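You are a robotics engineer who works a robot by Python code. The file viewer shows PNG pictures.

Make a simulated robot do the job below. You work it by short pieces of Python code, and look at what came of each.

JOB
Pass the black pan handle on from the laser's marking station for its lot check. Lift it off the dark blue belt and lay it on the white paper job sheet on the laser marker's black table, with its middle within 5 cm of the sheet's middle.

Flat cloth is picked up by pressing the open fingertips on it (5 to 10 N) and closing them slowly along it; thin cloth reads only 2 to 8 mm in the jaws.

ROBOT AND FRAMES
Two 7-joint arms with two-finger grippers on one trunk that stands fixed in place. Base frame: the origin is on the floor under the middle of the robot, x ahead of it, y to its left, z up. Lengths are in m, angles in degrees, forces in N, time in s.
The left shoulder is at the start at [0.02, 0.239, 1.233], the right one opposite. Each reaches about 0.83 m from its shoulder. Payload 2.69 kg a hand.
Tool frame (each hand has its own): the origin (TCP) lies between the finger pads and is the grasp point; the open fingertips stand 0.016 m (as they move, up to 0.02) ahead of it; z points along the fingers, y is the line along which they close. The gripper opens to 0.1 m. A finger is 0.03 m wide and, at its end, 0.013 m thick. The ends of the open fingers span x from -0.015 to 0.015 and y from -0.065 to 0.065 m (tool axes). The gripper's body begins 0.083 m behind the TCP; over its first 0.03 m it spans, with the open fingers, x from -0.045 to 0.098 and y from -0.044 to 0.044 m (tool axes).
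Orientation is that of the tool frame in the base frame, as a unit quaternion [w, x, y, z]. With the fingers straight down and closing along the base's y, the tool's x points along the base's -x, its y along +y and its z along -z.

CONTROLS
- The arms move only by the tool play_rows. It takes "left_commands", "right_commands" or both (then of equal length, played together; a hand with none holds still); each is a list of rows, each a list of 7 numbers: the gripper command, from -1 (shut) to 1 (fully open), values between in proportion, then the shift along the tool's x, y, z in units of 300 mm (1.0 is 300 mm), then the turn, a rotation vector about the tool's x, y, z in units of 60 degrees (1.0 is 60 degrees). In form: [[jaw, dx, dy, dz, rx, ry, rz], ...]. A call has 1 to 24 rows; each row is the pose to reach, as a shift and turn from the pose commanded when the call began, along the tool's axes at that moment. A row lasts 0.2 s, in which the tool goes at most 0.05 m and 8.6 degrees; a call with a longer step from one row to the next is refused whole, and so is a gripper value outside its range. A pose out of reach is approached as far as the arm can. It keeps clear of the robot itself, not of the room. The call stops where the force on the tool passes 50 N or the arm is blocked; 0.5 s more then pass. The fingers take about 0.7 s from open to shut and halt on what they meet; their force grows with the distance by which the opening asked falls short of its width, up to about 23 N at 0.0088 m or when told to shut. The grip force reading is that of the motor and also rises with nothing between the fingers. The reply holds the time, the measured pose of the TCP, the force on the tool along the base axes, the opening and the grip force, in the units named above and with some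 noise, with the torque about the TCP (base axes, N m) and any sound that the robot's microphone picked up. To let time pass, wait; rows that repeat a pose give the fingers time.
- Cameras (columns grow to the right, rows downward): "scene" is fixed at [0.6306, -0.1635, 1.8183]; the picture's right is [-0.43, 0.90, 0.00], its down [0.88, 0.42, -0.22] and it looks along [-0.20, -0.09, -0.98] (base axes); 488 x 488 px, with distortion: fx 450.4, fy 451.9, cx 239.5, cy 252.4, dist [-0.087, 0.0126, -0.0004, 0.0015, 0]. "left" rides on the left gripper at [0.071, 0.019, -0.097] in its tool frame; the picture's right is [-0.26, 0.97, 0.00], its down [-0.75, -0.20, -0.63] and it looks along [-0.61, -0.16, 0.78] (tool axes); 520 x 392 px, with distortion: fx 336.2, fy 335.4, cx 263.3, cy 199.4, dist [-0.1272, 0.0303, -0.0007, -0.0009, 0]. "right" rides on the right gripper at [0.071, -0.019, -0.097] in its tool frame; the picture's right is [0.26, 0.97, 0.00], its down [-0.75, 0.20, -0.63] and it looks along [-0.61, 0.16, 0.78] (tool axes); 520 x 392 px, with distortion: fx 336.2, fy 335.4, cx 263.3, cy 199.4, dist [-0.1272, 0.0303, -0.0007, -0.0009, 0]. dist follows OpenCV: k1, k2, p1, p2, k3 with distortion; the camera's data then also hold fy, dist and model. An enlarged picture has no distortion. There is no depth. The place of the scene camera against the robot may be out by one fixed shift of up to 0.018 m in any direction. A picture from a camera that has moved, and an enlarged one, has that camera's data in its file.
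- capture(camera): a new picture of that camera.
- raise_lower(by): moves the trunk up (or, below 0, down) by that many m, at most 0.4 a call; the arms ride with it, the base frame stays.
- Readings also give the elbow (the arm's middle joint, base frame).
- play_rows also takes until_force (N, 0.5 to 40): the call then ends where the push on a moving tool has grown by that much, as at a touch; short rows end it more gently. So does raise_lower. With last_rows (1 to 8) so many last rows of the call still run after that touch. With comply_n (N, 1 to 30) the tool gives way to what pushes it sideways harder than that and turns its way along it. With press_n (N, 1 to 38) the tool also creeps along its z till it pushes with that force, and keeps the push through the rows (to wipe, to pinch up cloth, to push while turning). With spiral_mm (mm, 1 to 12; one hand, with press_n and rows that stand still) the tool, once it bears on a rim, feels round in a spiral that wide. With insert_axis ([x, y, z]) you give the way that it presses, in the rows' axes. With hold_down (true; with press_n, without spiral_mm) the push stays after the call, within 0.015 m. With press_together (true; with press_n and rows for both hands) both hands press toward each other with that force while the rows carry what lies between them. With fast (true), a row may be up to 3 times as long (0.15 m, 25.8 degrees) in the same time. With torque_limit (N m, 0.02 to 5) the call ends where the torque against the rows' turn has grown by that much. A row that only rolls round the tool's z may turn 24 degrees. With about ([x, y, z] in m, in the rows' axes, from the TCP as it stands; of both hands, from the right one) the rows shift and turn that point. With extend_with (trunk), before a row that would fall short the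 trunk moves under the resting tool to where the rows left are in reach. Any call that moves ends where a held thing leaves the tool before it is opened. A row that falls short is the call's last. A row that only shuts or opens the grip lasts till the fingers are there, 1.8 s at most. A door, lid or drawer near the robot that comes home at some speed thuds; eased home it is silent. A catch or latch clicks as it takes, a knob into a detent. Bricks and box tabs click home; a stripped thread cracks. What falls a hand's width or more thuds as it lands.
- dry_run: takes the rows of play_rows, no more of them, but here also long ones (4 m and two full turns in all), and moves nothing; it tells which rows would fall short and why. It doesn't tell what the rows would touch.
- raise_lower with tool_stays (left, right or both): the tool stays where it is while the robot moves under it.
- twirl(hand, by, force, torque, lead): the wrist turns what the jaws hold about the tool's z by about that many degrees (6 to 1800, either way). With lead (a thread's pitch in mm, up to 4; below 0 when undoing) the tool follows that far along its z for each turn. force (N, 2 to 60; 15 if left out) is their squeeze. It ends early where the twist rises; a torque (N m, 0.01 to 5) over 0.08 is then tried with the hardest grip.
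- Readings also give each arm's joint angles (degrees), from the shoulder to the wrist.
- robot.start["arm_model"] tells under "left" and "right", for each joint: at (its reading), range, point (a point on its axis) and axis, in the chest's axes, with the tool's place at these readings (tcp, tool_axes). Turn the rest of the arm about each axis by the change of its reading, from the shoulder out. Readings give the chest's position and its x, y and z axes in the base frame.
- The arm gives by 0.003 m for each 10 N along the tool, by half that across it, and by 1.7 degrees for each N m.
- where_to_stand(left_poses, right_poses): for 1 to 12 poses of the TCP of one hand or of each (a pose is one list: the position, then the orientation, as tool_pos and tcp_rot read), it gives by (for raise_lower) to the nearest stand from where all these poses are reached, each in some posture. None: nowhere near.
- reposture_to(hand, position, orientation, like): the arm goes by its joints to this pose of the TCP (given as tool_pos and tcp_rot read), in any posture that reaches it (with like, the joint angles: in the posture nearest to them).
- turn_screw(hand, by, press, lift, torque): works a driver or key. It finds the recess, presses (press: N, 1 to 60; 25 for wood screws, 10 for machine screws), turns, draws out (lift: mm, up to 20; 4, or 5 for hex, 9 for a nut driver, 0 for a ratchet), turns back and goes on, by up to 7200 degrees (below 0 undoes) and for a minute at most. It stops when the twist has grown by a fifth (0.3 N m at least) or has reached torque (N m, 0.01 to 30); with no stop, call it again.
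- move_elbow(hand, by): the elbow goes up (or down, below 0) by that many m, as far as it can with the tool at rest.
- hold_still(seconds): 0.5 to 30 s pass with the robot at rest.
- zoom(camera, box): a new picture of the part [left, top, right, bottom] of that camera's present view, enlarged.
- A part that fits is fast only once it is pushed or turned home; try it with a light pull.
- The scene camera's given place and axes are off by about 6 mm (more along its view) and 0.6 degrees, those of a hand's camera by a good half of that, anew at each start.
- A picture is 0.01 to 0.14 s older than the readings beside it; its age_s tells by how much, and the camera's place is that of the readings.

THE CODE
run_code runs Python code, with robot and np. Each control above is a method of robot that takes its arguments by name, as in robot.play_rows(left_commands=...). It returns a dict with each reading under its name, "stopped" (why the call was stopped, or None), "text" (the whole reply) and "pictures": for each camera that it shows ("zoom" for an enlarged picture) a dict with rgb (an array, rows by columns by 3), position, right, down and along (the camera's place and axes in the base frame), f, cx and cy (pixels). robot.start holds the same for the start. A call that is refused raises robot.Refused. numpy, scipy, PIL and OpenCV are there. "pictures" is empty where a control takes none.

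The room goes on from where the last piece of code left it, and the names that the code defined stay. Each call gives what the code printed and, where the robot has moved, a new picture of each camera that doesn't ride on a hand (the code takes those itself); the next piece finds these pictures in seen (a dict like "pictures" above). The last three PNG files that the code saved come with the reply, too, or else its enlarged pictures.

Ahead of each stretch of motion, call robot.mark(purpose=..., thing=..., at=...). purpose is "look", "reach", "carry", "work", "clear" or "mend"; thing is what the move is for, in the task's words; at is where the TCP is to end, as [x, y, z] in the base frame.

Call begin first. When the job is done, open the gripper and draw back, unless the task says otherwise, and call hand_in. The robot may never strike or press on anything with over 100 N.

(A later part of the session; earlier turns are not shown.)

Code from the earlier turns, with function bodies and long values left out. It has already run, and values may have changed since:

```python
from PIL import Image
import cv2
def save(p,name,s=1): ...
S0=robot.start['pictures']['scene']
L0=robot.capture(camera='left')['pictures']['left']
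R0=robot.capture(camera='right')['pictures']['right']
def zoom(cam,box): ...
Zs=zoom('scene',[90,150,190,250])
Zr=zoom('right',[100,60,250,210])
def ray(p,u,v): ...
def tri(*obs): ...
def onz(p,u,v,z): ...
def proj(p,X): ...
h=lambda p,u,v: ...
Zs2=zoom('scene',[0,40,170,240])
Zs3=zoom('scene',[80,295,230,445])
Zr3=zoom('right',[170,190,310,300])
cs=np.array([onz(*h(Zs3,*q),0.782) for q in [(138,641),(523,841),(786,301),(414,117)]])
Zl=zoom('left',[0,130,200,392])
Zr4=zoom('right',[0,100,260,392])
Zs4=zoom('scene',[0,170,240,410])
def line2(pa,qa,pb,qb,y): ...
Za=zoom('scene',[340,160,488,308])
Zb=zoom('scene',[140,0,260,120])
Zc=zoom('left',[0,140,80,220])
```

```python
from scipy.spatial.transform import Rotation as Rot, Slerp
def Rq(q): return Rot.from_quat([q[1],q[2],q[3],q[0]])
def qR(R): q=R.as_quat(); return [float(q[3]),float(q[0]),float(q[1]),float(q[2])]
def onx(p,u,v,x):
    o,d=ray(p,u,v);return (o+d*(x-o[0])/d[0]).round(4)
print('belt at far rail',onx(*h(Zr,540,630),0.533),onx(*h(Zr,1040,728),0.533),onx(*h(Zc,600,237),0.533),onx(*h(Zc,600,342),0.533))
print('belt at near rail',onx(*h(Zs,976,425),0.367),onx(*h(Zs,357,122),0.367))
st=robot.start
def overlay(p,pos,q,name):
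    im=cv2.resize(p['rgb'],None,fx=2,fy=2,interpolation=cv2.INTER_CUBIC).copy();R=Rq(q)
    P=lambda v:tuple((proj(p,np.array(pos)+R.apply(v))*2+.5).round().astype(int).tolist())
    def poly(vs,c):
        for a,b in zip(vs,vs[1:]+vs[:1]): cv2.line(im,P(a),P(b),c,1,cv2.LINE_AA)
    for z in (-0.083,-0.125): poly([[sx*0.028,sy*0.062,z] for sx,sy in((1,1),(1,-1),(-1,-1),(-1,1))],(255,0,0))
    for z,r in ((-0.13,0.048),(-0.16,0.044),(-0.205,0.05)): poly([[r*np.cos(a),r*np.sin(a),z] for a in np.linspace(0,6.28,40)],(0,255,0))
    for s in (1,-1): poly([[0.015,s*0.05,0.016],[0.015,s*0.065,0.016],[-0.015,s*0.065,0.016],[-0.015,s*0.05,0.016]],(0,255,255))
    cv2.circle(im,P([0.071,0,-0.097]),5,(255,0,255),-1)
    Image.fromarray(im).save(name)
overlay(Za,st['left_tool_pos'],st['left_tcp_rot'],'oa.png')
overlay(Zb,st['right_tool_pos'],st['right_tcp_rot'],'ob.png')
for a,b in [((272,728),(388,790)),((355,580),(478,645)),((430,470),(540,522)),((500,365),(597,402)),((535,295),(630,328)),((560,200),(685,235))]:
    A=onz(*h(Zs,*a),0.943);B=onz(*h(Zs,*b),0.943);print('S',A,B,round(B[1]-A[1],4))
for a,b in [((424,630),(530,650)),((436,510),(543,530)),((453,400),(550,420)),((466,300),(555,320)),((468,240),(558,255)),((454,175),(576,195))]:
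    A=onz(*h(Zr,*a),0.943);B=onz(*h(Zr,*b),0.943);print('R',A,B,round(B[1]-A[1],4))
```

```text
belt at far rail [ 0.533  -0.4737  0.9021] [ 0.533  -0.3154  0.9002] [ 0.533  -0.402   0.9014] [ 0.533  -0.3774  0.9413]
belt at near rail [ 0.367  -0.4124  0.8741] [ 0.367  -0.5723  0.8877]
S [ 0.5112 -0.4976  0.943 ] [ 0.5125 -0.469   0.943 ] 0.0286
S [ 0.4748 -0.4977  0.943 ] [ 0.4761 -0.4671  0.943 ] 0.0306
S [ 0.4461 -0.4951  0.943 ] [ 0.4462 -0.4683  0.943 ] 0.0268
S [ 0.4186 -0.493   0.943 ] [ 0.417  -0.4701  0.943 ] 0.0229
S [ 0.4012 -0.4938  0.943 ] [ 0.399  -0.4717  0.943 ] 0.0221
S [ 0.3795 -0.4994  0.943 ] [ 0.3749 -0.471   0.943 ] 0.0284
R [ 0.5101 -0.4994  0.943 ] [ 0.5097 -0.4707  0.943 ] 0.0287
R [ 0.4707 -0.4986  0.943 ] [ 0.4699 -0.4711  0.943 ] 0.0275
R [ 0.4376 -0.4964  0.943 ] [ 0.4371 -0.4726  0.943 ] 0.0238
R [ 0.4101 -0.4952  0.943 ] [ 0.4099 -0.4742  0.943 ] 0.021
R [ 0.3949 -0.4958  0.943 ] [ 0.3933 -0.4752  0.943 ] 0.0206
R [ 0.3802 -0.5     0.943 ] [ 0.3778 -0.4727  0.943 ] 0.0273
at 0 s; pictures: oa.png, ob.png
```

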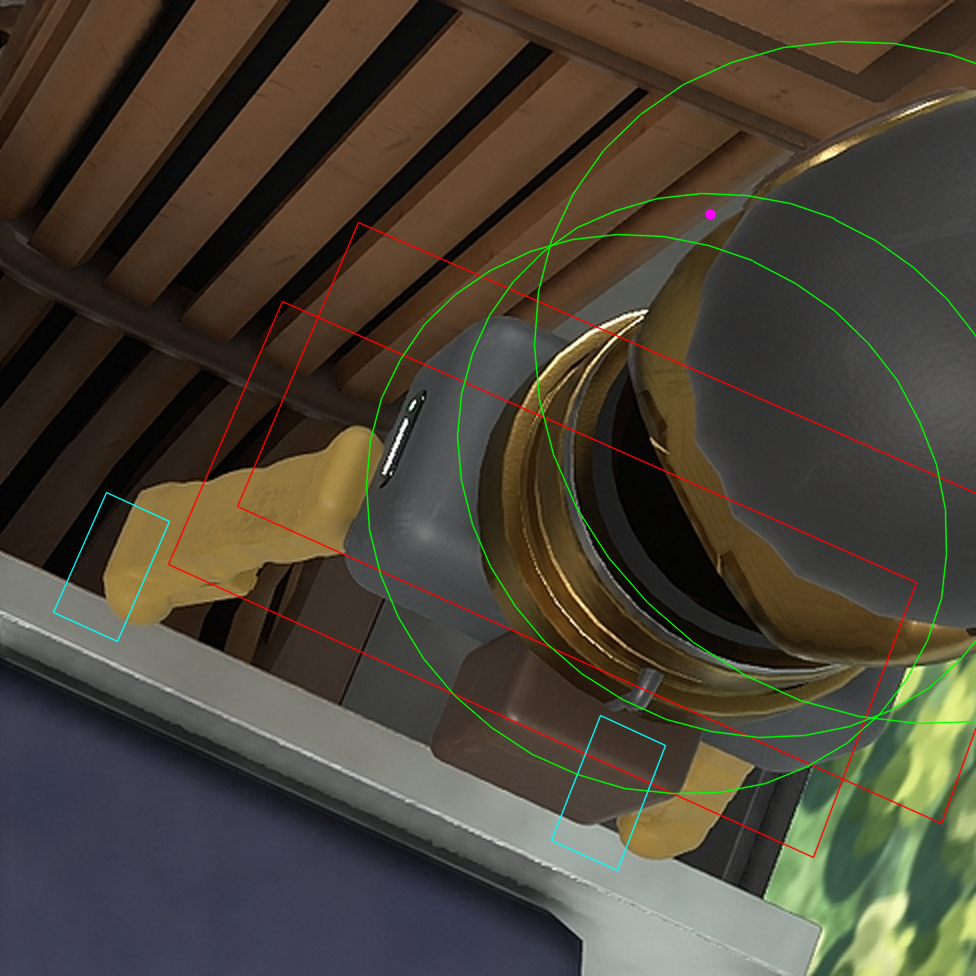

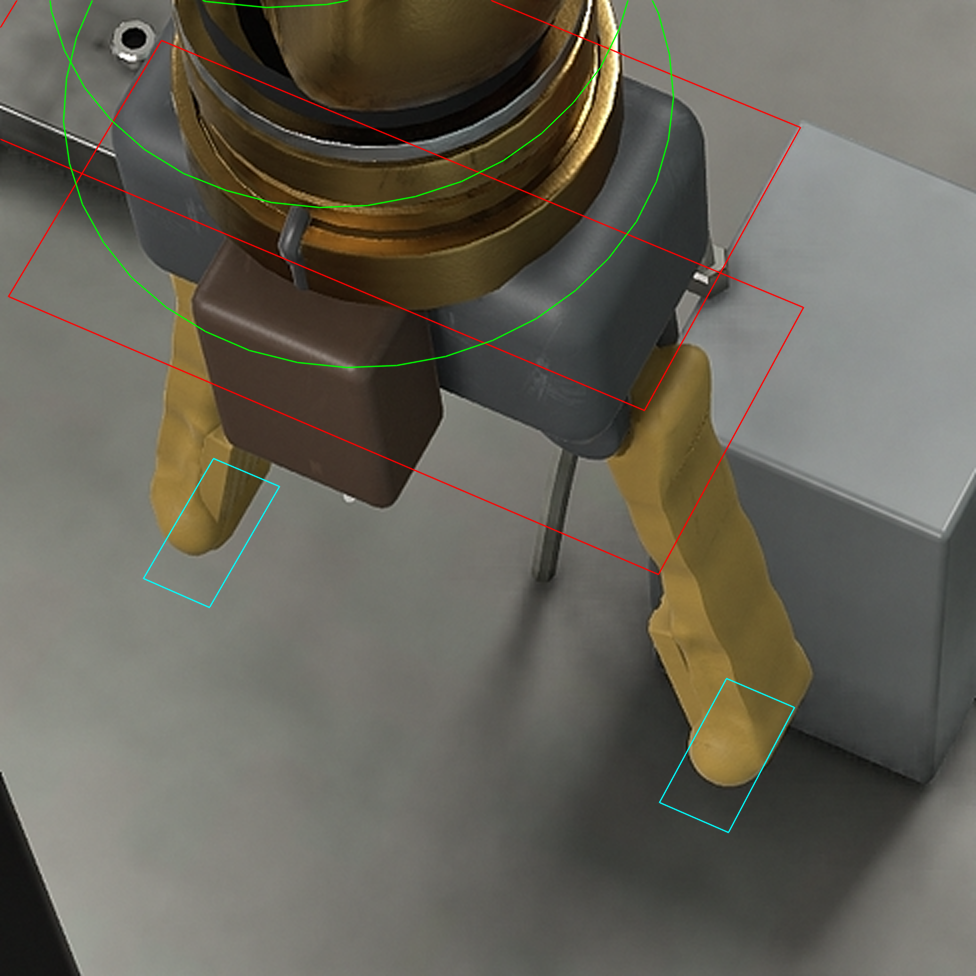

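```python
o,d1=ray(*h(S0,650,25));_,d2=ray(*h(S0,470,385));n=np.cross(d1,d2)
o2,d=ray(*h(R0,583,115));X=o2+d*(n@(o-o2))/(n@d);print('grey table corner',X)
b=onz(*h(Zb,930,783),X[2]);print('box foot',b,'top',onx(*h(Zb,945,533),b[0]))
print('black table corner',onz(*h(Zs3,878,148),0.781))
from scipy.optimize import least_squares
AM=robot.start['arm_model']['right']
def fk(q,cpos,cax):
    R=np.eye(3);t=np.zeros(3);pts=[]
    for i in range(7):
        p=np.array(AM['point'][i]);a=np.array(AM['axis'][i]);a=a/np.linalg.norm(a)
        pts.append(R@p+t)
        Ri=Rot.from_rotvec(a*np.radians(q[i]-AM['at'][i])).as_matrix()
        t=R@(p-Ri@p)+t;R=R@Ri
    pts.append(R@np.array(AM['tcp'])+t)
    C=np.array(cax).T
    return np.array(pts)@C.T+cpos, C@R@np.array(AM['tool_axes']).T
P,Rm=fk(st['right_joint angles'],st['chest position'],st['chest axes']);print(P.round(4),Rm.round(3))
Rdown=Rot.from_matrix(np.diag([-1.,1,-1]))
def ori(t,a,psi=0): # pitch t (fingers toward +x), roll a about the handle axis (wrist toward +y), yaw
    return Rot.from_euler('z',psi,degrees=True)*Rot.from_euler('x',-a,degrees=True)*Rot.from_euler('y',-t,degrees=True)*Rdown
print(ori(30,15).as_matrix().round(3))
BOX={'head':([0.348,-0.60,1.108],[0.497,-0.475,1.24]),'lens':([0.38,-0.575,1.06],[0.465,-0.495,1.11]),'cab':([0.57,-0.7,1.07],[1.1,-0.475,1.24]),
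     'far':([0.533,-0.8,0.6],[0.553,0.1,0.935]),'near':([0.347,-0.8,0.6],[0.367,0.1,0.936])}
def dbox(P,B):
    return np.linalg.norm(np.maximum(np.maximum(np.array(B[0])-P,P-np.array(B[1])),0),axis=-1)
g=lambda xs,ys,zs:np.array([[x,y,z] for x in np.linspace(*xs) for y in np.linspace(*ys) for z in np.linspace(*zs)])
PARTS={'body':(g((-.028,.028,7),(-.046,.046,10),(-.128,-.083,6)),0),'plug':(g((-.047,-.03,3),(-.02,.02,5),(-.13,-.09,5)),0),
 'cam':(g((.03,.098,8),(-.04,.02,7),(-.125,-.083,5)),0),'ring':(g((0,0,1),(0,0,1),(-.17,-.13,6)),.038),'ball':(np.array([[0,0,-.205]]),.045)}
def clear(pos,R,names):
    return {n:min((round(float(dbox(R.apply(p)+pos,BOX[n]).min()-r),3),k) for k,(p,r) in PARTS.items()) for n in names}
for x in (0.405,0.415):
  for t in (30,33,36,40):
    for a in (0,8,12,16,20):
        print(x,t,a,clear(np.array([x,-0.485+0.011*np.sin(np.radians(a)),0.955]),ori(t,a),['head','lens','near']))
```

```text
grey table corner [ 0.34490053 -0.3388224   0.7793495 ]
box foot [ 0.0299 -0.4064  0.7793] top [ 0.0299 -0.4067  0.9114]
black table corner [ 0.5863 -0.2483  0.781 ]
[[ 0.0194 -0.1705  1.2328]
 [ 0.0194 -0.2396  1.2328]
 [ 0.0328 -0.2205  1.3267]
 [ 0.0858 -0.1958  1.5467]
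 [ 0.1536 -0.2662  1.5268]
 [ 0.2665 -0.4041  1.4311]
 [ 0.2666 -0.4039  1.3761]
 [ 0.2669 -0.4032  1.2262]] [[-1.     0.001  0.002]
 [ 0.001  1.     0.004]
 [-0.002  0.004 -1.   ]]
[[-0.866 -0.     0.5  ]
 [-0.129  0.966 -0.224]
 [-0.483 -0.259 -0.837]]
0.405 30 0 {'head': (-0.011, 'ring'), 'lens': (0.0, 'plug'), 'near': (0.07, 'cam')}
0.405 30 8 {'head': (-0.008, 'ring'), 'lens': (0.001, 'body'), 'near': (0.068, 'cam')}
0.405 30 12 {'head': (-0.002, 'ring'), 'lens': (0.001, 'body'), 'near': (0.066, 'cam')}
0.405 30 16 {'head': (0.006, 'ring'), 'lens': (0.001, 'body'), 'near': (0.062, 'body')}
0.405 30 20 {'head': (0.014, 'ring'), 'lens': (0.003, 'body'), 'near': (0.058, 'body')}
0.405 33 0 {'head': (-0.002, 'ring'), 'lens': (0.0, 'plug'), 'near': (0.067, 'cam')}
0.405 33 8 {'head': (-0.0, 'ring'), 'lens': (0.006, 'plug'), 'near': (0.065, 'cam')}
0.405 33 12 {'head': (0.004, 'ring'), 'lens': (0.005, 'body'), 'near': (0.063, 'cam')}
0.405 33 16 {'head': (0.011, 'ring'), 'lens': (0.004, 'body'), 'near': (0.06, 'body')}
0.405 33 20 {'head': (0.018, 'ring'), 'lens': (0.004, 'body'), 'near': (0.055, 'body')}
0.405 36 0 {'head': (0.006, 'ring'), 'lens': (0.0, 'plug'), 'near': (0.064, 'cam')}
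0.405 36 8 {'head': (0.008, 'ring'), 'lens': (0.006, 'plug'), 'near': (0.062, 'cam')}
0.405 36 12 {'head': (0.011, 'ring'), 'lens': (0.009, 'body'), 'near': (0.06, 'cam')}
0.405 36 16 {'head': (0.017, 'ring'), 'lens': (0.008, 'body'), 'near': (0.057, 'body')}
0.405 36 20 {'head': (0.023, 'ring'), 'lens': (0.008, 'body'), 'near': (0.053, 'body')}
0.405 40 0 {'head': (0.017, 'ring'), 'lens': (0.003, 'plug'), 'near': (0.06, 'cam')}
0.405 40 8 {'head': (0.018, 'ring'), 'lens': (0.007, 'plug'), 'near': (0.058, 'cam')}
0.405 40 12 {'head': (0.021, 'ring'), 'lens': (0.014, 'plug'), 'near': (0.057, 'body')}
0.405 40 16 {'head': (0.025, 'plug'), 'lens': (0.015, 'body'), 'near': (0.053, 'body')}
0.405 40 20 {'head': (0.028, 'body'), 'lens': (0.014, 'body'), 'near': (0.049, 'body')}
0.415 30 0 {'head': (-0.019, 'ring'), 'lens': (-0.006, 'ring'), 'near': (0.065, 'cam')}
0.415 30 8 {'head': (-0.015, 'ring'), 'lens': (0.0, 'body'), 'near': (0.063, 'cam')}
0.415 30 12 {'head': (-0.008, 'ring'), 'lens': (0.0, 'body'), 'near': (0.061, 'cam')}
0.415 30 16 {'head': (0.001, 'ring'), 'lens': (0.0, 'body'), 'near': (0.06, 'cam')}
0.415 30 20 {'head': (0.011, 'ring'), 'lens': (0.003, 'body'), 'near': (0.058, 'body')}
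0.415 33 0 {'head': (-0.011, 'ring'), 'lens': (-0.001, 'ring'), 'near': (0.062, 'cam')}
0.415 33 8 {'head': (-0.008, 'ring'), 'lens': (0.0, 'body'), 'near': (0.059, 'cam')}
0.415 33 12 {'head': (-0.002, 'ring'), 'lens': (0.0, 'body'), 'near': (0.058, 'cam')}
0.415 33 16 {'head': (0.005, 'ring'), 'lens': (0.0, 'body'), 'near': (0.056, 'cam')}
0.415 33 20 {'head': (0.014, 'ring'), 'lens': (0.003, 'body'), 'near': (0.054, 'body')}
0.415 36 0 {'head': (-0.002, 'ring'), 'lens': (0.0, 'plug'), 'near': (0.058, 'cam')}
0.415 36 8 {'head': (-0.0, 'ring'), 'lens': (0.002, 'body'), 'near': (0.056, 'cam')}
0.415 36 12 {'head': (0.004, 'ring'), 'lens': (0.002, 'body'), 'near': (0.055, 'cam')}
0.415 36 16 {'head': (0.011, 'ring'), 'lens': (0.002, 'body'), 'near': (0.053, 'cam')}
0.415 36 20 {'head': (0.018, 'ring'), 'lens': (0.004, 'body'), 'near': (0.051, 'body')}
0.415 40 0 {'head': (0.009, 'ring'), 'lens': (0.0, 'plug'), 'near': (0.054, 'cam')}
0.415 40 8 {'head': (0.011, 'ring'), 'lens': (0.006, 'plug'), 'near': (0.052, 'cam')}
0.415 40 12 {'head': (0.014, 'ring'), 'lens': (0.009, 'body'), 'near': (0.05, 'cam')}
0.415 40 16 {'head': (0.019, 'ring'), 'lens': (0.008, 'body'), 'near': (0.049, 'cam')}
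0.415 40 20 {'head': (0.025, 'ring'), 'lens': (0.007, 'body'), 'near': (0.047, 'body')}
at 0 s; pictures: none, as the robot has not moved
```

```python
Tilt=Rot.from_euler('y',0.0172)
def fk2(q,dz=0):
    P,Rm=fk(q,np.array(st['chest position'])+[0,0,dz],st['chest axes']);return Tilt.apply(P),Tilt*Rot.from_matrix(Rm)
print(fk2(st['right_joint angles'])[0][-1])
lo=np.array([r[0] for r in AM['range']]);hi=np.array([r[1] for r in AM['range']])
def ik(pos,R,dz,q0):
    q0=np.clip(q0,lo+.5,hi-.5)
    def f(q):
        P,Rr=fk2(q,dz);return np.r_[(P[-1]-pos)*100,(Rr*R.inv()).as_rotvec()*20,(q-q0)*0.002]
    s=least_squares(f,q0,bounds=(lo,hi));P,_=fk2(s.x,dz);return s.x,P,np.linalg.norm(P[-1]-pos)
def row(p0,R0_,p,R,jaw):
    return [float(jaw)]+(R0_.inv().apply(np.array(p)-p0)/0.3).tolist()+(np.degrees((R0_.inv()*R).as_rotvec())/60).tolist()
p0=np.array(st['right_tool_pos']);Rs=Rq(st['right_tcp_rot'])
for dz in (-0.10,-0.14):
    q=np.array(st['right_joint angles'],float)
    G=np.array([0.407,-0.483,0.955]);RG=ori(38,12)
    for s in np.linspace(0,1,8):
        q,P,e=ik(p0+[0,0,dz]+(G-p0-[0,0,dz])*s,Slerp([0,1],Rot.concatenate([Rs,RG]))(s),dz,q)
    print('grasp',dz,q.round(),P[3].round(3),P[5].round(3),round(e,4));qg=q
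    for t in (32,35,38):
        for x in (0.71,0.725,0.74):
            q=qg;T=np.array([x,-0.325,0.806]);RT=ori(t,6)
            for s in np.linspace(0,1,6): q,P,e=ik(G+(T-G)*s,RT,dz,q)
            seg=P[5]+np.linspace(0,1,30)[:,None]*(P[3]-P[5])
            print(dz,t,x,q.round(),'elbow',P[3].round(3),'wrist',P[5].round(3),'err',round(e,4),'fore axis',dbox(seg,BOX['far']).min().round(3),clear(T,RT,['far']))
for x in (0.71,0.725,0.74,0.76):
    r=robot.dry_run(right_commands=[row(p0,Rs,[x,-0.325,0.806+0.12],ori(34,6),1)]);print(x,r['text'])
print(robot.where_to_stand(right_poses=[list(G)+qR(RG),[0.725,-0.325,0.806]+qR(ori(34,6))])['text'])
```

```text
[ 0.28794178 -0.40324058  1.22139378]
grasp -0.1 [169.  39. -31. 129.  12.  17. -68.] [ 0.114 -0.456  1.361] [ 0.281 -0.449  1.113] 0.0
-0.1 32 0.71 [ 99.  -0. -17.  50.  35. -18. -29.] elbow [ 0.362 -0.247  1.148] wrist [ 0.601 -0.307  0.979] err 0.0 fore axis 0.064 {'far': (0.008, 'cam')}
-0.1 32 0.725 [ 95.  -0. -20.  41.  33. -23. -24.] elbow [ 0.363 -0.249  1.126] wrist [ 0.616 -0.307  0.979] err 0.0 fore axis 0.07 {'far': (0.023, 'cam')}
-0.1 32 0.74 [ 89.   1. -22.  28.  29. -30. -17.] elbow [ 0.36  -0.257  1.094] wrist [ 0.631 -0.307  0.979] err 0.0 fore axis 0.071 {'far': (0.038, 'cam')}
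-0.1 35 0.71 [100.   1. -13.  54.  36. -12. -34.] elbow [ 0.362 -0.253  1.155] wrist [ 0.592 -0.307  0.973] err 0.0 fore axis 0.054 {'far': (0.005, 'cam')}
-0.1 35 0.725 [ 96.   1. -16.  46.  34. -17. -29.] elbow [ 0.362 -0.251  1.135] wrist [ 0.607 -0.307  0.973] err 0.0 fore axis 0.062 {'far': (0.02, 'cam')}
-0.1 35 0.74 [ 92.   1. -19.  35.  32. -23. -23.] elbow [ 0.362 -0.254  1.109] wrist [ 0.622 -0.307  0.973] err 0.0 fore axis 0.066 {'far': (0.034, 'ball')}
-0.1 38 0.71 [101.   5.  -5.  57.  24.  -6. -30.] elbow [ 0.36  -0.27   1.161] wrist [ 0.584 -0.308  0.967] err 0.0 fore axis 0.044 {'far': (-0.001, 'ball')}
-0.1 38 0.725 [ 98.   4.  -8.  50.  23. -10. -26.] elbow [ 0.361 -0.265  1.143] wrist [ 0.599 -0.308  0.967] err 0.0 fore axis 0.053 {'far': (0.011, 'ball')}
-0.1 38 0.74 [ 94.   3. -10.  41.  22. -15. -22.] elbow [ 0.362 -0.263  1.121] wrist [ 0.614 -0.308  0.967] err 0.0 fore axis 0.059 {'far': (0.024, 'ball')}
grasp -0.14 [ 154.    8.  -43.  129.  116.  -30. -151.] [ 0.203 -0.305  1.363] [ 0.281 -0.45   1.113] 0.0
-0.14 32 0.71 [ 99. -11. -42.  55.  74. -30. -47.] elbow [ 0.358 -0.197  1.114] wrist [ 0.601 -0.307  0.979] err 0.0 fore axis 0.062 {'far': (0.008, 'cam')}
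-0.14 32 0.725 [ 95. -10. -46.  47.  71. -33. -40.] elbow [ 0.36  -0.206  1.096] wrist [ 0.616 -0.307  0.979] err 0.0 fore axis 0.066 {'far': (0.023, 'cam')}
-0.14 32 0.74 [ 91.  -7. -50.  36.  68. -37. -31.] elbow [ 0.361 -0.222  1.075] wrist [ 0.631 -0.307  0.979] err 0.0 fore axis 0.068 {'far': (0.038, 'cam')}
-0.14 35 0.71 [101. -10. -37.  58.  77. -25. -55.] elbow [ 0.358 -0.2    1.125] wrist [ 0.592 -0.307  0.973] err 0.0 fore axis 0.053 {'far': (0.005, 'cam')}
-0.14 35 0.725 [ 97.  -9. -41.  51.  74. -28. -47.] elbow [ 0.36  -0.206  1.106] wrist [ 0.607 -0.307  0.973] err 0.0 fore axis 0.059 {'far': (0.02, 'cam')}
-0.14 35 0.74 [ 94.  -8. -45.  42.  70. -31. -39.] elbow [ 0.361 -0.216  1.086] wrist [ 0.622 -0.307  0.973] err 0.0 fore axis 0.062 {'far': (0.034, 'ball')}
-0.14 38 0.71 [ 107.   14.   11.   61.  122.   11. -144.] elbow [ 0.348 -0.311  1.151] wrist [ 0.584 -0.308  0.967] err 0.0 fore axis 0.044 {'far': (-0.001, 'ball')}
-0.14 38 0.725 [ 103.   16.   17.   54.  124.   16. -150.] elbow [ 0.35  -0.318  1.132] wrist [ 0.599 -0.308  0.967] err 0.0 fore axis 0.052 {'far': (0.011, 'ball')}
-0.14 38 0.74 [ 95.  -8. -41.  47.  75. -26. -47.] elbow [ 0.361 -0.213  1.095] wrist [ 0.614 -0.308  0.967] err 0.0 fore axis 0.056 {'far': (0.024, 'ball')}
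0.71 every row is in reach
0.725 every row is in reach
0.74 every row is in reach
0.76 right hand would fall short: row 1 (row 1: the arm is stretched; short by 0.025 m and 2.0 degrees; no clear posture reaches the last pose from here; with extend_with the robot looks for a place from which the rows are in reach)
by: None
at 0 s; pictures: scene
```

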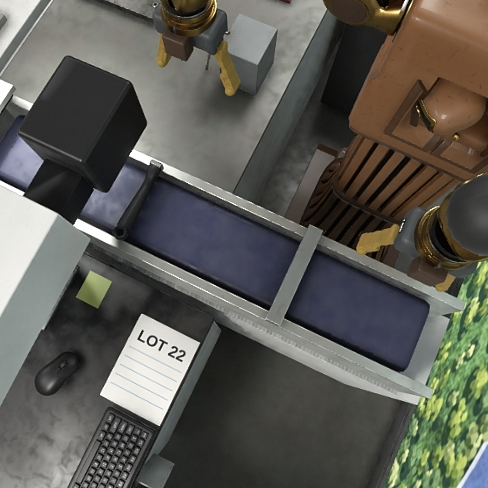

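```python
print(robot.where_to_stand(right_poses=[G.tolist()+qR(RG)])['text'])
for x in (0.68,0.70,0.715,0.725):
    print(x,robot.where_to_stand(right_poses=[[x,-0.325,0.806]+qR(ori(34,6))])['text'])
zG=RG.apply([0,0,1])
for dz in (0,-0.06,-0.08,-0.10,-0.12,-0.15):
    o=np.array([0,0,-dz])
    W=[(G-0.08*zG+[0,0.01,0],RG),(G,RG),(G+[-0.01,0.04,0.04],RG),([0.5,-0.33,1.0],ori(36,8)),([0.72,-0.325,0.98],ori(34,6)),([0.725,-0.325,0.9],ori(34,6)),([0.725,-0.325,0.80],ori(34,6))]
    r=robot.dry_run(right_commands=[row(p0,Rs,np.array(p)+o,R,1) for p,R in W]);print(dz,r['text'])
print(r.keys())
```

```text
by: 0.0
0.68 by: -0.2
0.7 by: -0.2
0.715 by: -0.2
0.725 by: None
0 right hand would fall short: row 7 (row 7: the arm is stretched; short by 0.067 m and 0.0 degrees; the last pose is in reach with the trunk moved by -0.1 m; with extend_with the robot looks for a place from which the rows are in reach)
-0.06 right hand would fall short: row 7 (row 7: joint 7 at its end (1 is at the shoulder); short by 0.017 m and 0.0 degrees; the last pose is in reach with the trunk moved by -0.05 m; with extend_with the robot looks for a place from which the rows are in reach)
-0.08 every row is in reach
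-0.1 every row is in reach
-0.12 every row is in reach
-0.15 every row is in reach
dict_keys(['stopped', 'text', 'every row is in reach', 'pictures'])
at 0 s; pictures: scene
```

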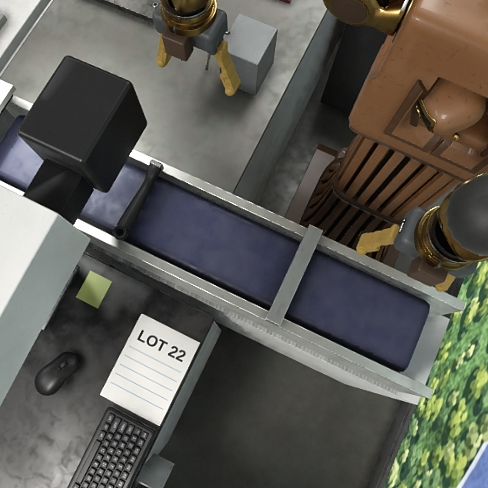

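```python
from scipy.special import comb
PARTS['fing']=(g((-.015,.015,3),(-.065,.065,14),(-.08,.018,8)),0)
def bez(ctrl,m=400):
    c=np.array(ctrl,float);n=len(c)-1;s=np.linspace(0,1,m)[:,None]
    return sum(comb(n,i)*s**i*(1-s)**(n-i)*c[i] for i in range(n+1))
def path(pts,Ra,Rb,N):
    L=np.r_[0,np.cumsum(np.linalg.norm(np.diff(pts,axis=0),axis=1))];u=np.arange(1,N+1)/N;u=0.25*u+0.75*(3*u**2-2*u**3);u=np.clip(u,0,1)
    sl=Slerp([0,1],Rot.concatenate([Ra,Rb]))
    return [(np.array([np.interp(x*L[-1],L,pts[:,k]) for k in range(3)]),sl(x)) for x in u]
def pose(r): return np.array(r['right_tool_pos']),Rq(r['right_tcp_rot'])
PRE=G-0.07*zG+[0,0.004,0]
pa=p0+[0,0,-0.11]
for p,R in path(bez([pa,pa+[0.02,-0.03,-0.05],PRE]),Rs,RG,8): print(p.round(3),clear(p,R,['head','lens','near']))
ok=all(min(v[0] for v in clear(p,R,['head','lens','near']).values())>0.02 for p,R in path(bez([pa,pa+[0.02,-0.03,-0.05],PRE]),Rs,RG,16))
assert ok
robot.mark(purpose='reach',thing='black pan handle',at=G.tolist())
r=robot.raise_lower(by=-0.11);print(r['text'])
pa,Ra=pose(r)
W=path(bez([pa,pa+[0.02,-0.03,-0.05],PRE]),Ra,RG,8)
rows=[row(pa,Ra,p,R,1-0.85*(i+1)/8) for i,(p,R) in enumerate(W)]
d=robot.dry_run(right_commands=rows);print(d['text'])
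assert 'every row is in reach' in d['text']
r=robot.play_rows(right_commands=rows);print(r['text'])
R1=robot.capture(camera='right')['pictures']['right']; save(R1,'r1.png',2)
L1=robot.capture(camera='left')['pictures']['left']; save(L1,'l1.png',2)
```

```text
[ 0.291 -0.408  1.104] {'head': (0.038, 'body'), 'lens': (0.076, 'fing'), 'near': (0.155, 'fing')}
[ 0.298 -0.415  1.091] {'head': (0.035, 'body'), 'lens': (0.066, 'fing'), 'near': (0.14, 'fing')}
[ 0.308 -0.426  1.074] {'head': (0.03, 'fing'), 'lens': (0.053, 'fing'), 'near': (0.121, 'fing')}
[ 0.32  -0.437  1.057] {'head': (0.025, 'fing'), 'lens': (0.04, 'fing'), 'near': (0.099, 'fing')}
[ 0.334 -0.447  1.04 ] {'head': (0.022, 'fing'), 'lens': (0.031, 'fing'), 'near': (0.075, 'fing')}
[ 0.347 -0.457  1.025] {'head': (0.017, 'plug'), 'lens': (0.026, 'fing'), 'near': (0.056, 'fing')}
[ 0.358 -0.464  1.015] {'head': (0.012, 'plug'), 'lens': (0.022, 'fing'), 'near': (0.043, 'fing')}
[ 0.364 -0.468  1.009] {'head': (0.009, 'plug'), 'lens': (0.022, 'fing'), 'near': (0.037, 'fing')}
Traceback (most recent call last):
  File "code10", line 16, in <module>
    assert ok
           ^^
AssertionError
at 0 s; pictures: none, as the robot has not moved
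```

```python
PRE=np.array([0.348,-0.458,1.003])
ctrl=lambda pa:[pa,pa+[0.012,-0.022,-0.06],PRE]
m=min(min(v[0] for v in clear(p,R,['head','lens','near']).values()) for p,R in path(bez(ctrl(pa)),Rs,RG,16));print(m)
assert m>0.02
robot.mark(purpose='reach',thing='black pan handle',at=G.tolist())
r=robot.raise_lower(by=-0.11);print(r['text'])
pa,Ra=pose(r)
W=path(bez(ctrl(pa)),Ra,RG,8)
rows=[row(pa,Ra,p,R,1-0.8*(i+1)/8) for i,(p,R) in enumerate(W)]
d=robot.dry_run(right_commands=rows);print(d['text'])
assert 'every row is in reach' in d['text']
r=robot.play_rows(right_commands=rows);print(r['text'])
R1=robot.capture(camera='right')['pictures']['right']; save(R1,'r1.png',2)
L1=robot.capture(camera='left')['pictures']['left']; save(L1,'l1.png',2)
```

```text
0.026
time_s: 2.6
left_tool_pos: [0.4299, -0.0198, 1.1211]
left_tcp_rot: [-0.001, 0.0, 1.0, 0.002]
left_contact_force: [-0.4, 0.4, -0.1]
left_ft_torque: [-0.01, -0.01, -0.06]
left_opening: 0.1001
left_grasp_force: 0.0
left_joint angles: [152.4, -8.5, 39.5, 80.7, -12.5, -72.4, 42.6]
left_elbow: [0.1885, 0.1773, 1.3894]
right_tool_pos: [0.2876, -0.4023, 1.1099]
right_tcp_rot: [-0.009, 0.0, 1.0, 0.003]
right_contact_force: [-0.8, -0.3, -0.5]
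right_ft_torque: [-0.01, -0.02, 0.0]
right_opening: 0.1
right_grasp_force: 0.0
right_joint angles: [171.8, -11.3, -43.4, 121.0, 16.0, -61.8, -50.5]
right_elbow: [0.0852, -0.1937, 1.4368]
trunk travel left (down, up): [-0.349, 0.341]
chest position: [0.0195, -0.0005, 1.1215]
chest axes: [[0.9999, 0.0001, -0.0172], [-0.0001, 1.0, 0.0], [0.0172, 0.0, 0.9999]]
every row is in reach
time_s: 5.5
left_tool_pos: [0.4299, -0.0199, 1.1211]
left_tcp_rot: [-0.001, 0.0, 1.0, 0.002]
left_contact_force: [0.4, -0.3, -0.7]
left_ft_torque: [0.03, 0.0, -0.01]
left_opening: 0.1001
left_grasp_force: 0.1
left_joint angles: [152.4, -8.5, 39.5, 80.8, -12.5, -72.3, 42.6]
left_elbow: [0.1885, 0.1773, 1.3894]
right_tool_pos: [0.348, -0.4581, 1.0049]
right_tcp_rot: [0.327, -0.031, 0.939, -0.1]
right_contact_force: [0.6, 0.0, 0.6]
right_ft_torque: [-0.01, -0.01, 0.0]
right_opening: 0.0605
right_grasp_force: 0.0
right_joint angles: [163.6, 5.2, -47.5, 141.4, 116.2, -30.9, -158.2]
right_elbow: [0.1274, -0.2875, 1.4268]
right joints allow a turn about the tool's z of: [340.0, -60.0]
trunk travel left (down, up): [-0.349, 0.341]
chest position: [0.0194, -0.0006, 1.122]
chest axes: [[0.9999, 0.0001, -0.0171], [-0.0001, 1.0, 0.0001], [0.0171, -0.0001, 0.9999]]
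at 5 s; pictures: scene, r1.png, l1.png
```

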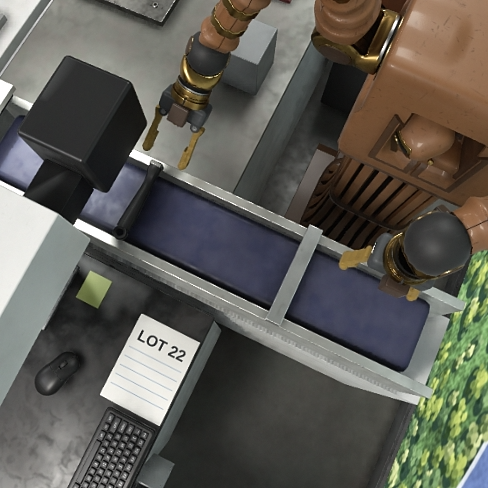

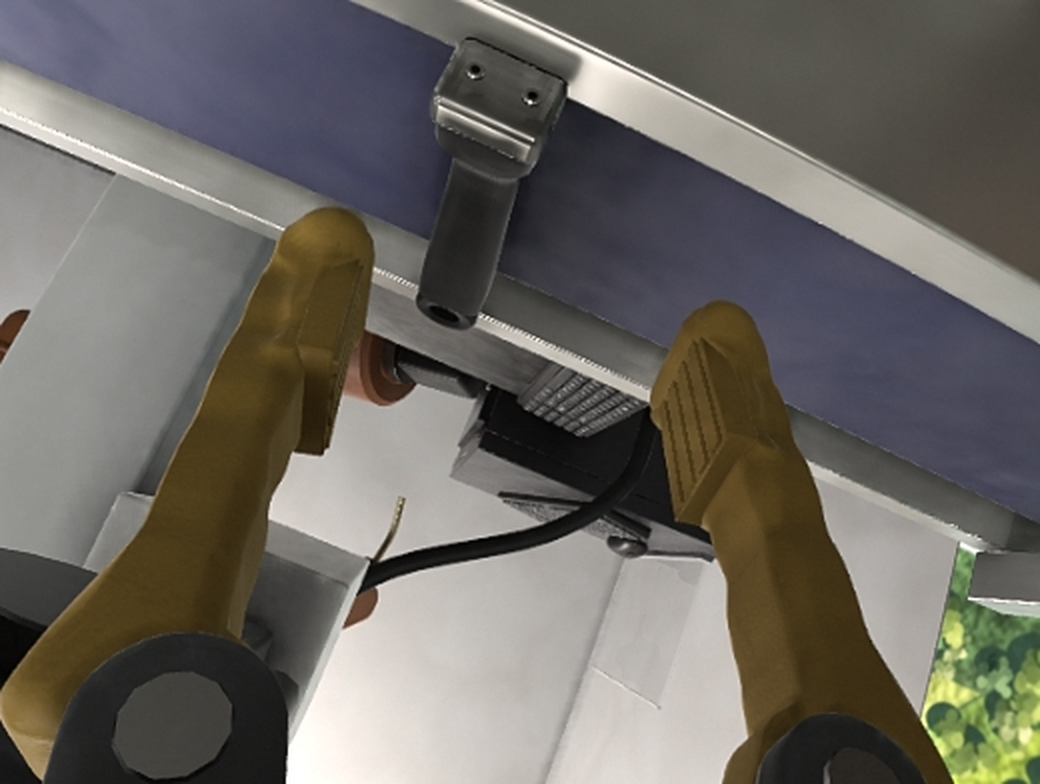

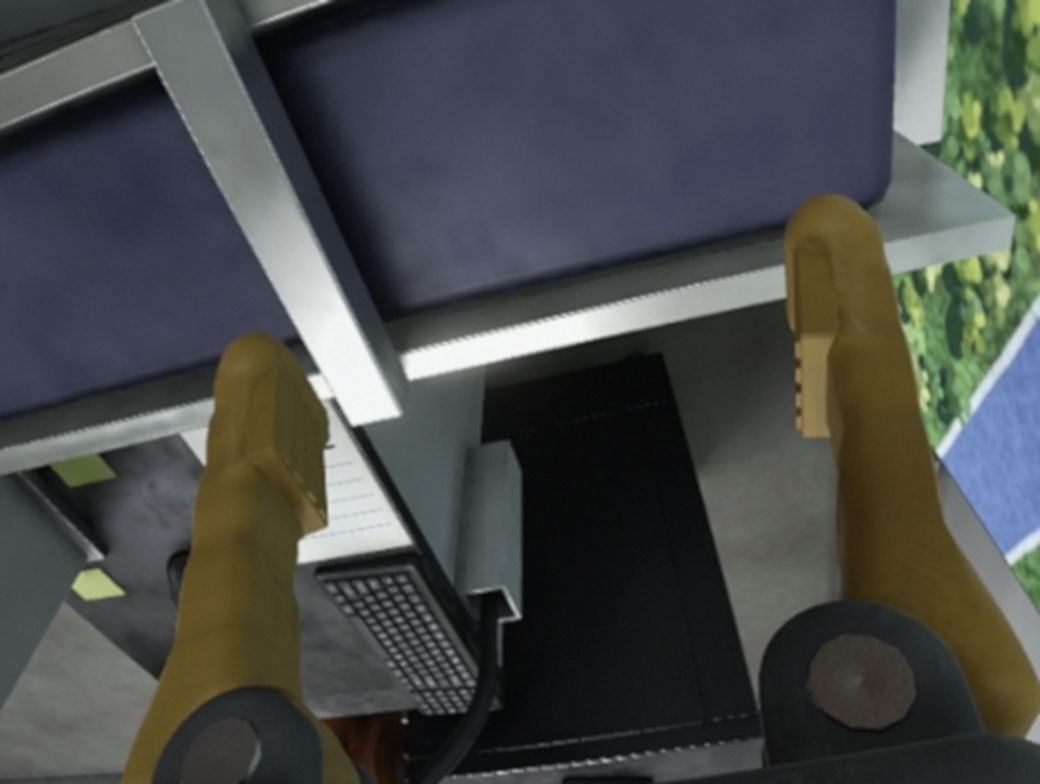

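```python
Z1=zoom('right',[150,5,340,175]); save(Z1,'z1.png',2)
Z2=zoom('right',[0,230,216,392]); 
Image.fromarray((255*(Z2['rgb']/255.)**0.55).astype('uint8')).resize((1040,784),Image.LANCZOS).save('z2.png')
Z3=zoom('scene',[70,0,310,240]); save(Z3,'z3.png',2)
print('screw -y',tri(h(Zr,489,91),h(R1,475,71)),'screw +y',tri(h(Zr,555,107),h(R1,532,96)))
print('ring',tri(h(Zr,468,678),h(R1,446,315)),tri(h(Zs,298,800),h(R1,446,315)))
print('cab corner',tri(h(S0,180,479),h(R1,368,560)))
for x in (0.38,0.40,0.42,0.44,0.46,0.48): print(x,onx(*h(R1,0,548),x),onx(*h(R1,90,571),x),onx(*h(R1,0,610),x),onx(*h(R1,45,625),x))
```

```text
screw -y (array([ 0.3606, -0.494 ,  0.9394]), [0.0006, 0.0006]) screw +y (array([ 0.3604, -0.4797,  0.9392]), [0.0003, 0.0003])
ring (array([ 0.5268, -0.4863,  0.9391]), [0.0009, 0.0009]) (array([ 0.5223, -0.4855,  0.9406]), [0.0003, 0.0003])
cab corner (array([ 0.5714, -0.4792,  1.0568]), [0.0056, 0.0056])
0.38 [ 0.38   -0.5415  1.0731] [ 0.38   -0.5227  1.0701] [ 0.38   -0.5358  1.0841] [ 0.38   -0.5262  1.0833]
0.4 [ 0.4    -0.5513  1.0776] [ 0.4    -0.5299  1.0741] [ 0.4    -0.5448  1.0901] [ 0.4    -0.5339  1.0892]
0.42 [ 0.42   -0.561   1.0821] [ 0.42   -0.5372  1.0782] [ 0.42   -0.5538  1.0961] [ 0.42   -0.5416  1.095 ]
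0.44 [ 0.44   -0.5708  1.0866] [ 0.44   -0.5444  1.0823] [ 0.44   -0.5627  1.1021] [ 0.44   -0.5493  1.1009]
0.46 [ 0.46   -0.5806  1.0911] [ 0.46   -0.5516  1.0864] [ 0.46   -0.5717  1.108 ] [ 0.46   -0.557   1.1067]
0.48 [ 0.48   -0.5903  1.0955] [ 0.48   -0.5588  1.0904] [ 0.48   -0.5807  1.114 ] [ 0.48   -0.5647  1.1126]
at 5 s; pictures: z1.png, z2.png, z3.png
```

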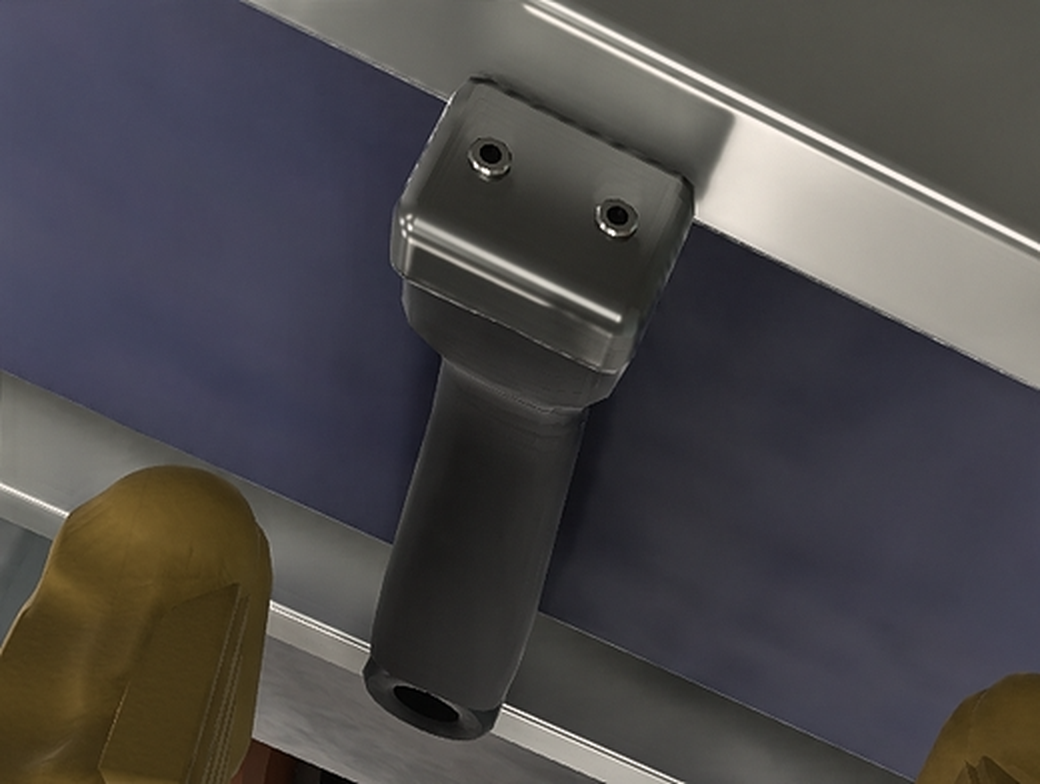

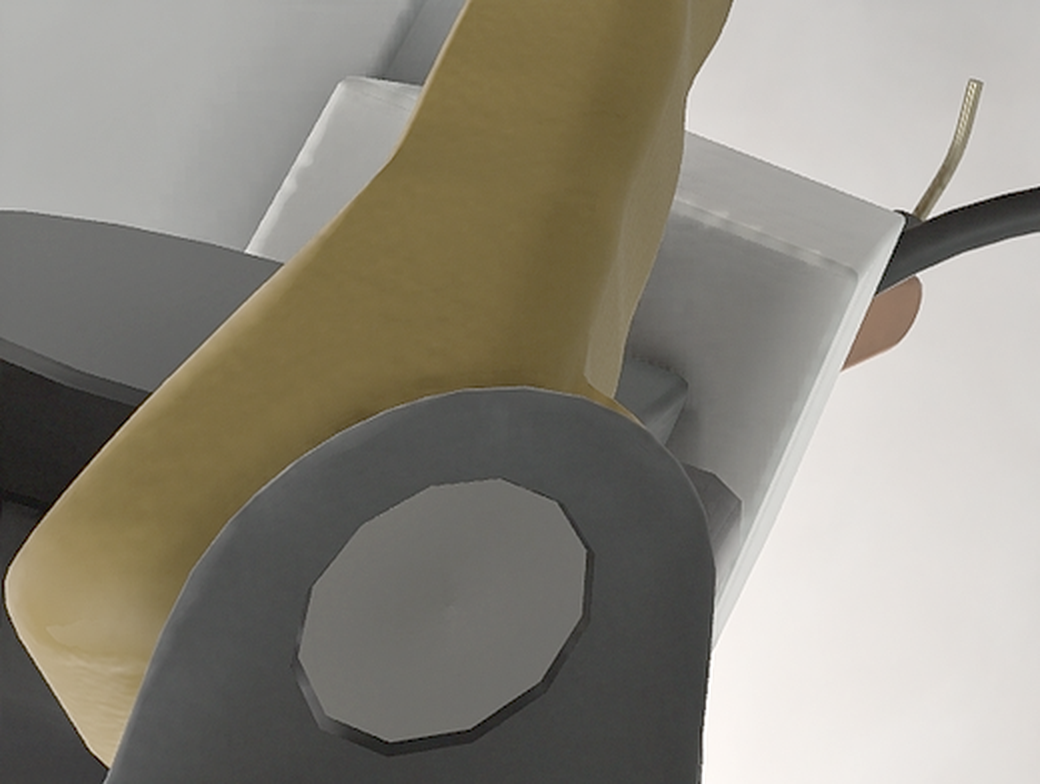

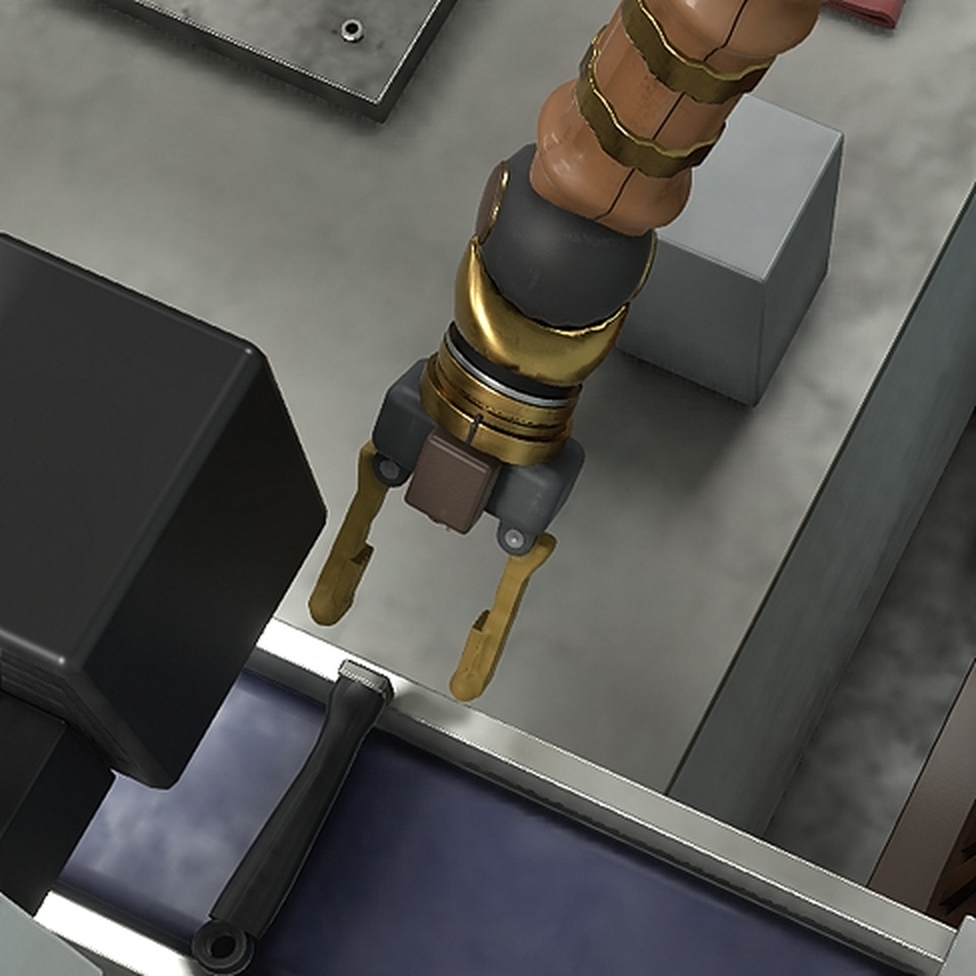

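```python
print(R1['position'])
for x in (0.50,0.51,0.52,0.533): print('belt tangent',onx(*h(Z1,540,610),x),onx(*h(Z1,0,370),x),onx(*h(Zr,540,630),x))
print('far inner',line2(Z1,[(0,484),(680,783)],Zr,[(352,660),(1040,775)],-0.485),line2(Z1,[(0,484),(680,783)],Zs,[(0,720),(530,975)],-0.485))
print('near inner',line2(Z1,[(243,0),(1040,388)],Zr,[(45,0),(1040,255)],-0.485),line2(Z1,[(243,0),(1040,388)],Zs,[(383,68),(976,340)],-0.485))
print('cap bottom',onx(*h(Z1,583,122),0.362),'cap top',onx(*h(Z1,515,280),0.362))
# plane sweep on belt texture
from scipy.ndimage import map_coordinates,gaussian_filter
def projN(p,X):
    d=X-p['position'];c=np.stack([d@p['right'],d@p['down'],d@p['along']],-1)
    K=np.array([[p['f'],0,p['cx']],[0,p.get('fy',p['f']),p['cy']],[0,0,1]])
    return cv2.projectPoints(c.reshape(-1,1,3),np.zeros(3),np.zeros(3),K,np.array(p.get('dist',np.zeros(5)),float))[0].reshape(X.shape[:-1]+(2,))
def ortho(p,xs,ys,z):
    X=np.stack(np.meshgrid(xs,ys,indexing='ij')+(np.full((len(xs),len(ys)),z),) if isinstance(np.meshgrid(xs,ys),tuple) else np.meshgrid(xs,ys,indexing='ij')+[np.full((len(xs),len(ys)),z)],-1)
    uv=projN(p,X);I=map_coordinates(p['rgb'].astype(float).mean(-1),[uv[...,1],uv[...,0]],order=1)
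    I=gaussian_filter(I,1.5)-gaussian_filter(I,7);I=I[8:-8,8:-8];return (I-I.mean())/I.std()
for nm,A,B,xs,ys in (('R1-Zs',R1,Zs,np.arange(.41,.51,.001),np.arange(-.455,-.37,.001)),('R1-Zr',R1,Zr,np.arange(.41,.51,.001),np.arange(-.455,-.35,.001)),('Zs-Zr',Zs,Zr,np.arange(.40,.51,.001),np.arange(-.455,-.37,.001)),('L0-L1',L0,L1,np.arange(.41,.51,.001),np.arange(-.09,.05,.001))):
    print(nm,[(round(z,3),round(float((ortho(A,xs,ys,z)*ortho(B,xs,ys,z)).mean()),2)) for z in np.arange(.90,.935,.003).tolist()])
# overlay of centre line
cl=[(0.362,0.940,.014,.011),(0.378,0.938,.0137,.010),(0.40,0.932,.0105,.008),(0.418,0.929,.0107,.008),(0.446,0.928,.012,.008),(0.475,0.930,.014,.008),(0.511,0.933,.0145,.006)]
for p,nm in ((Z1,'o1.png'),(Zs,'o2.png')):
    im=cv2.resize((255*(p['rgb']/255.)**0.7).astype('uint8'),None,fx=2,fy=2,interpolation=cv2.INTER_CUBIC).copy()
    for x,z,a,b in cl:
        th=np.linspace(0,2*np.pi,40);X=np.stack([th*0+x,-0.4868+a*np.sign(np.cos(th))*abs(np.cos(th))**.6,z+b*np.sign(np.sin(th))*abs(np.sin(th))**.6],-1)
        cv2.polylines(im,[(projN(p,X)*2+.5).round().astype(np.int32)],True,(255,255,0),1,cv2.LINE_AA)
    Image.fromarray(im).save(nm)
```

```text
[ 0.2315 -0.4691  1.0398]
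belt tangent [ 0.5    -0.4719  0.9202] [ 0.5    -0.5836  0.9211] [ 0.5    -0.4684  0.946 ]
belt tangent [ 0.51   -0.472   0.9158] [ 0.51   -0.5879  0.9167] [ 0.51   -0.47    0.9327]
belt tangent [ 0.52   -0.4721  0.9113] [ 0.52   -0.5921  0.9123] [ 0.52   -0.4716  0.9194]
belt tangent [ 0.533  -0.4722  0.9055] [ 0.533  -0.5977  0.9066] [ 0.533  -0.4737  0.9021]
far inner [0.5356 0.9288] [0.5332 0.9296]
near inner [0.3703 0.9274] [0.3655 0.9313]
cap bottom [ 0.362  -0.4867  0.9293] cap top [ 0.362  -0.486   0.9499]
R1-Zs [(0.9, -0.12), (0.903, -0.11), (0.906, -0.09), (0.909, -0.01), (0.912, 0.0), (0.915, -0.01), (0.918, 0.01), (0.921, 0.06), (0.924, 0.08), (0.927, 0.09), (0.93, 0.07), (0.933, 0.03)]
R1-Zr [(0.9, -0.11), (0.903, -0.13), (0.906, -0.09), (0.909, 0.01), (0.912, 0.13), (0.915, 0.1), (0.918, -0.04), (0.921, -0.11), (0.924, -0.09), (0.927, 0.04), (0.93, 0.09), (0.933, 0.05)]
Zs-Zr [(0.9, 0.0), (0.903, 0.0), (0.906, -0.0), (0.909, 0.0), (0.912, -0.01), (0.915, -0.03), (0.918, -0.04), (0.921, -0.04), (0.924, -0.05), (0.927, -0.05), (0.93, -0.05), (0.933, -0.05)]
L0-L1 [(0.9, 0.07), (0.903, 0.07), (0.906, 0.06), (0.909, 0.05), (0.912, 0.04), (0.915, 0.03), (0.918, 0.02), (0.921, 0.0), (0.924, -0.01), (0.927, -0.03), (0.93, -0.04), (0.933, -0.04)]
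at 5 s; pictures: o1.png, o2.png
```

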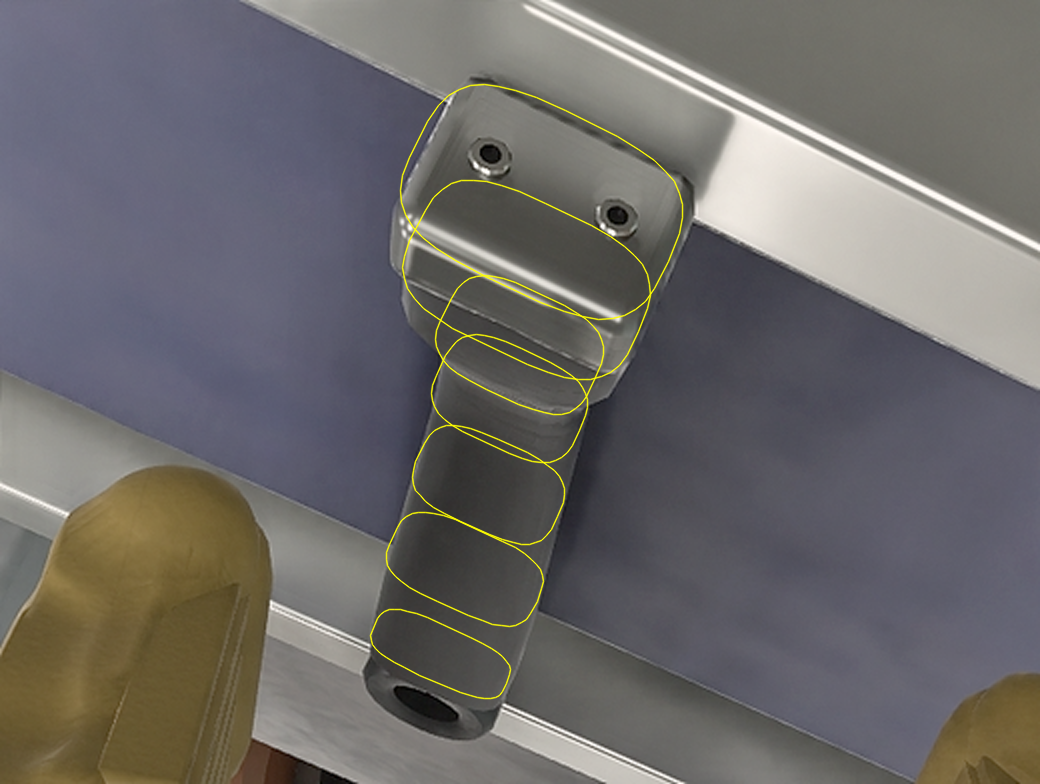

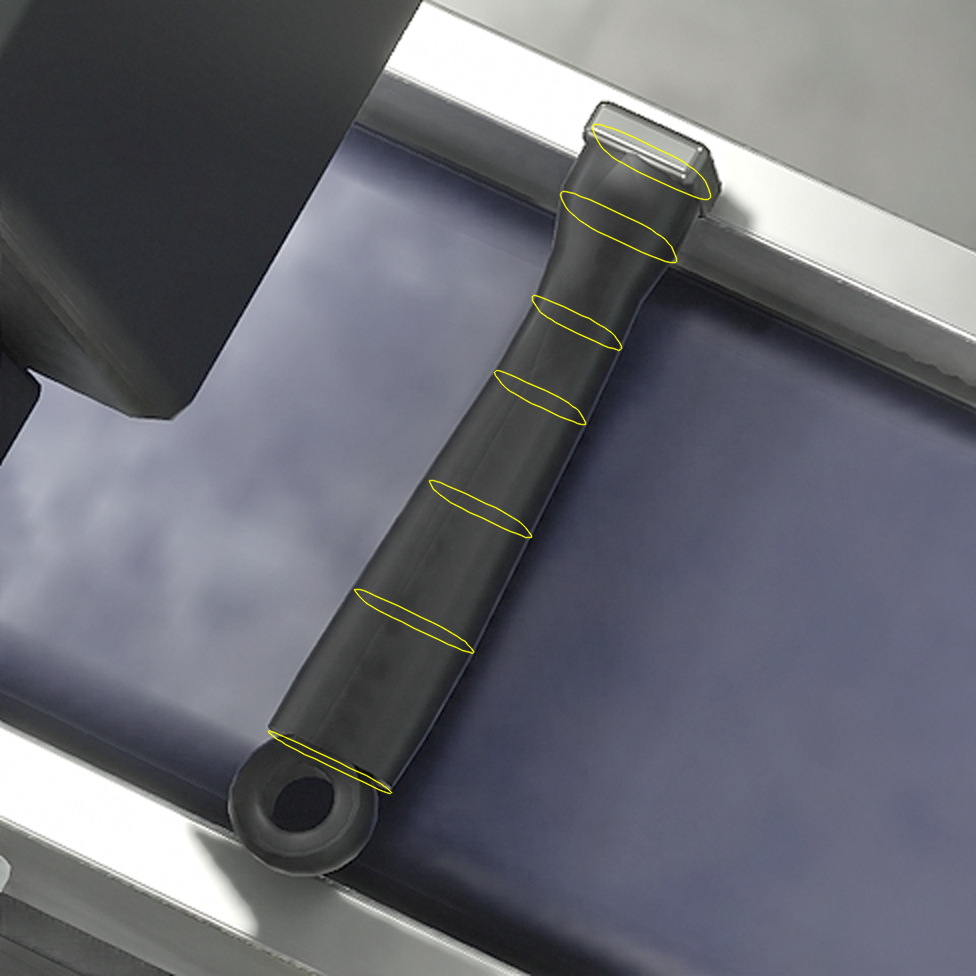

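```python
Z4=zoom('right',[120,90,400,290]); 
Image.fromarray((255*(Z4['rgb']/255.)**0.7).astype('uint8')).resize((1560,1176),Image.LANCZOS).save('z4.png')
Z5=zoom('scene',[135,105,215,185]); save(Z5,'z5.png',2)
```

```text
at 5 s; pictures: z4.png, z5.png
```

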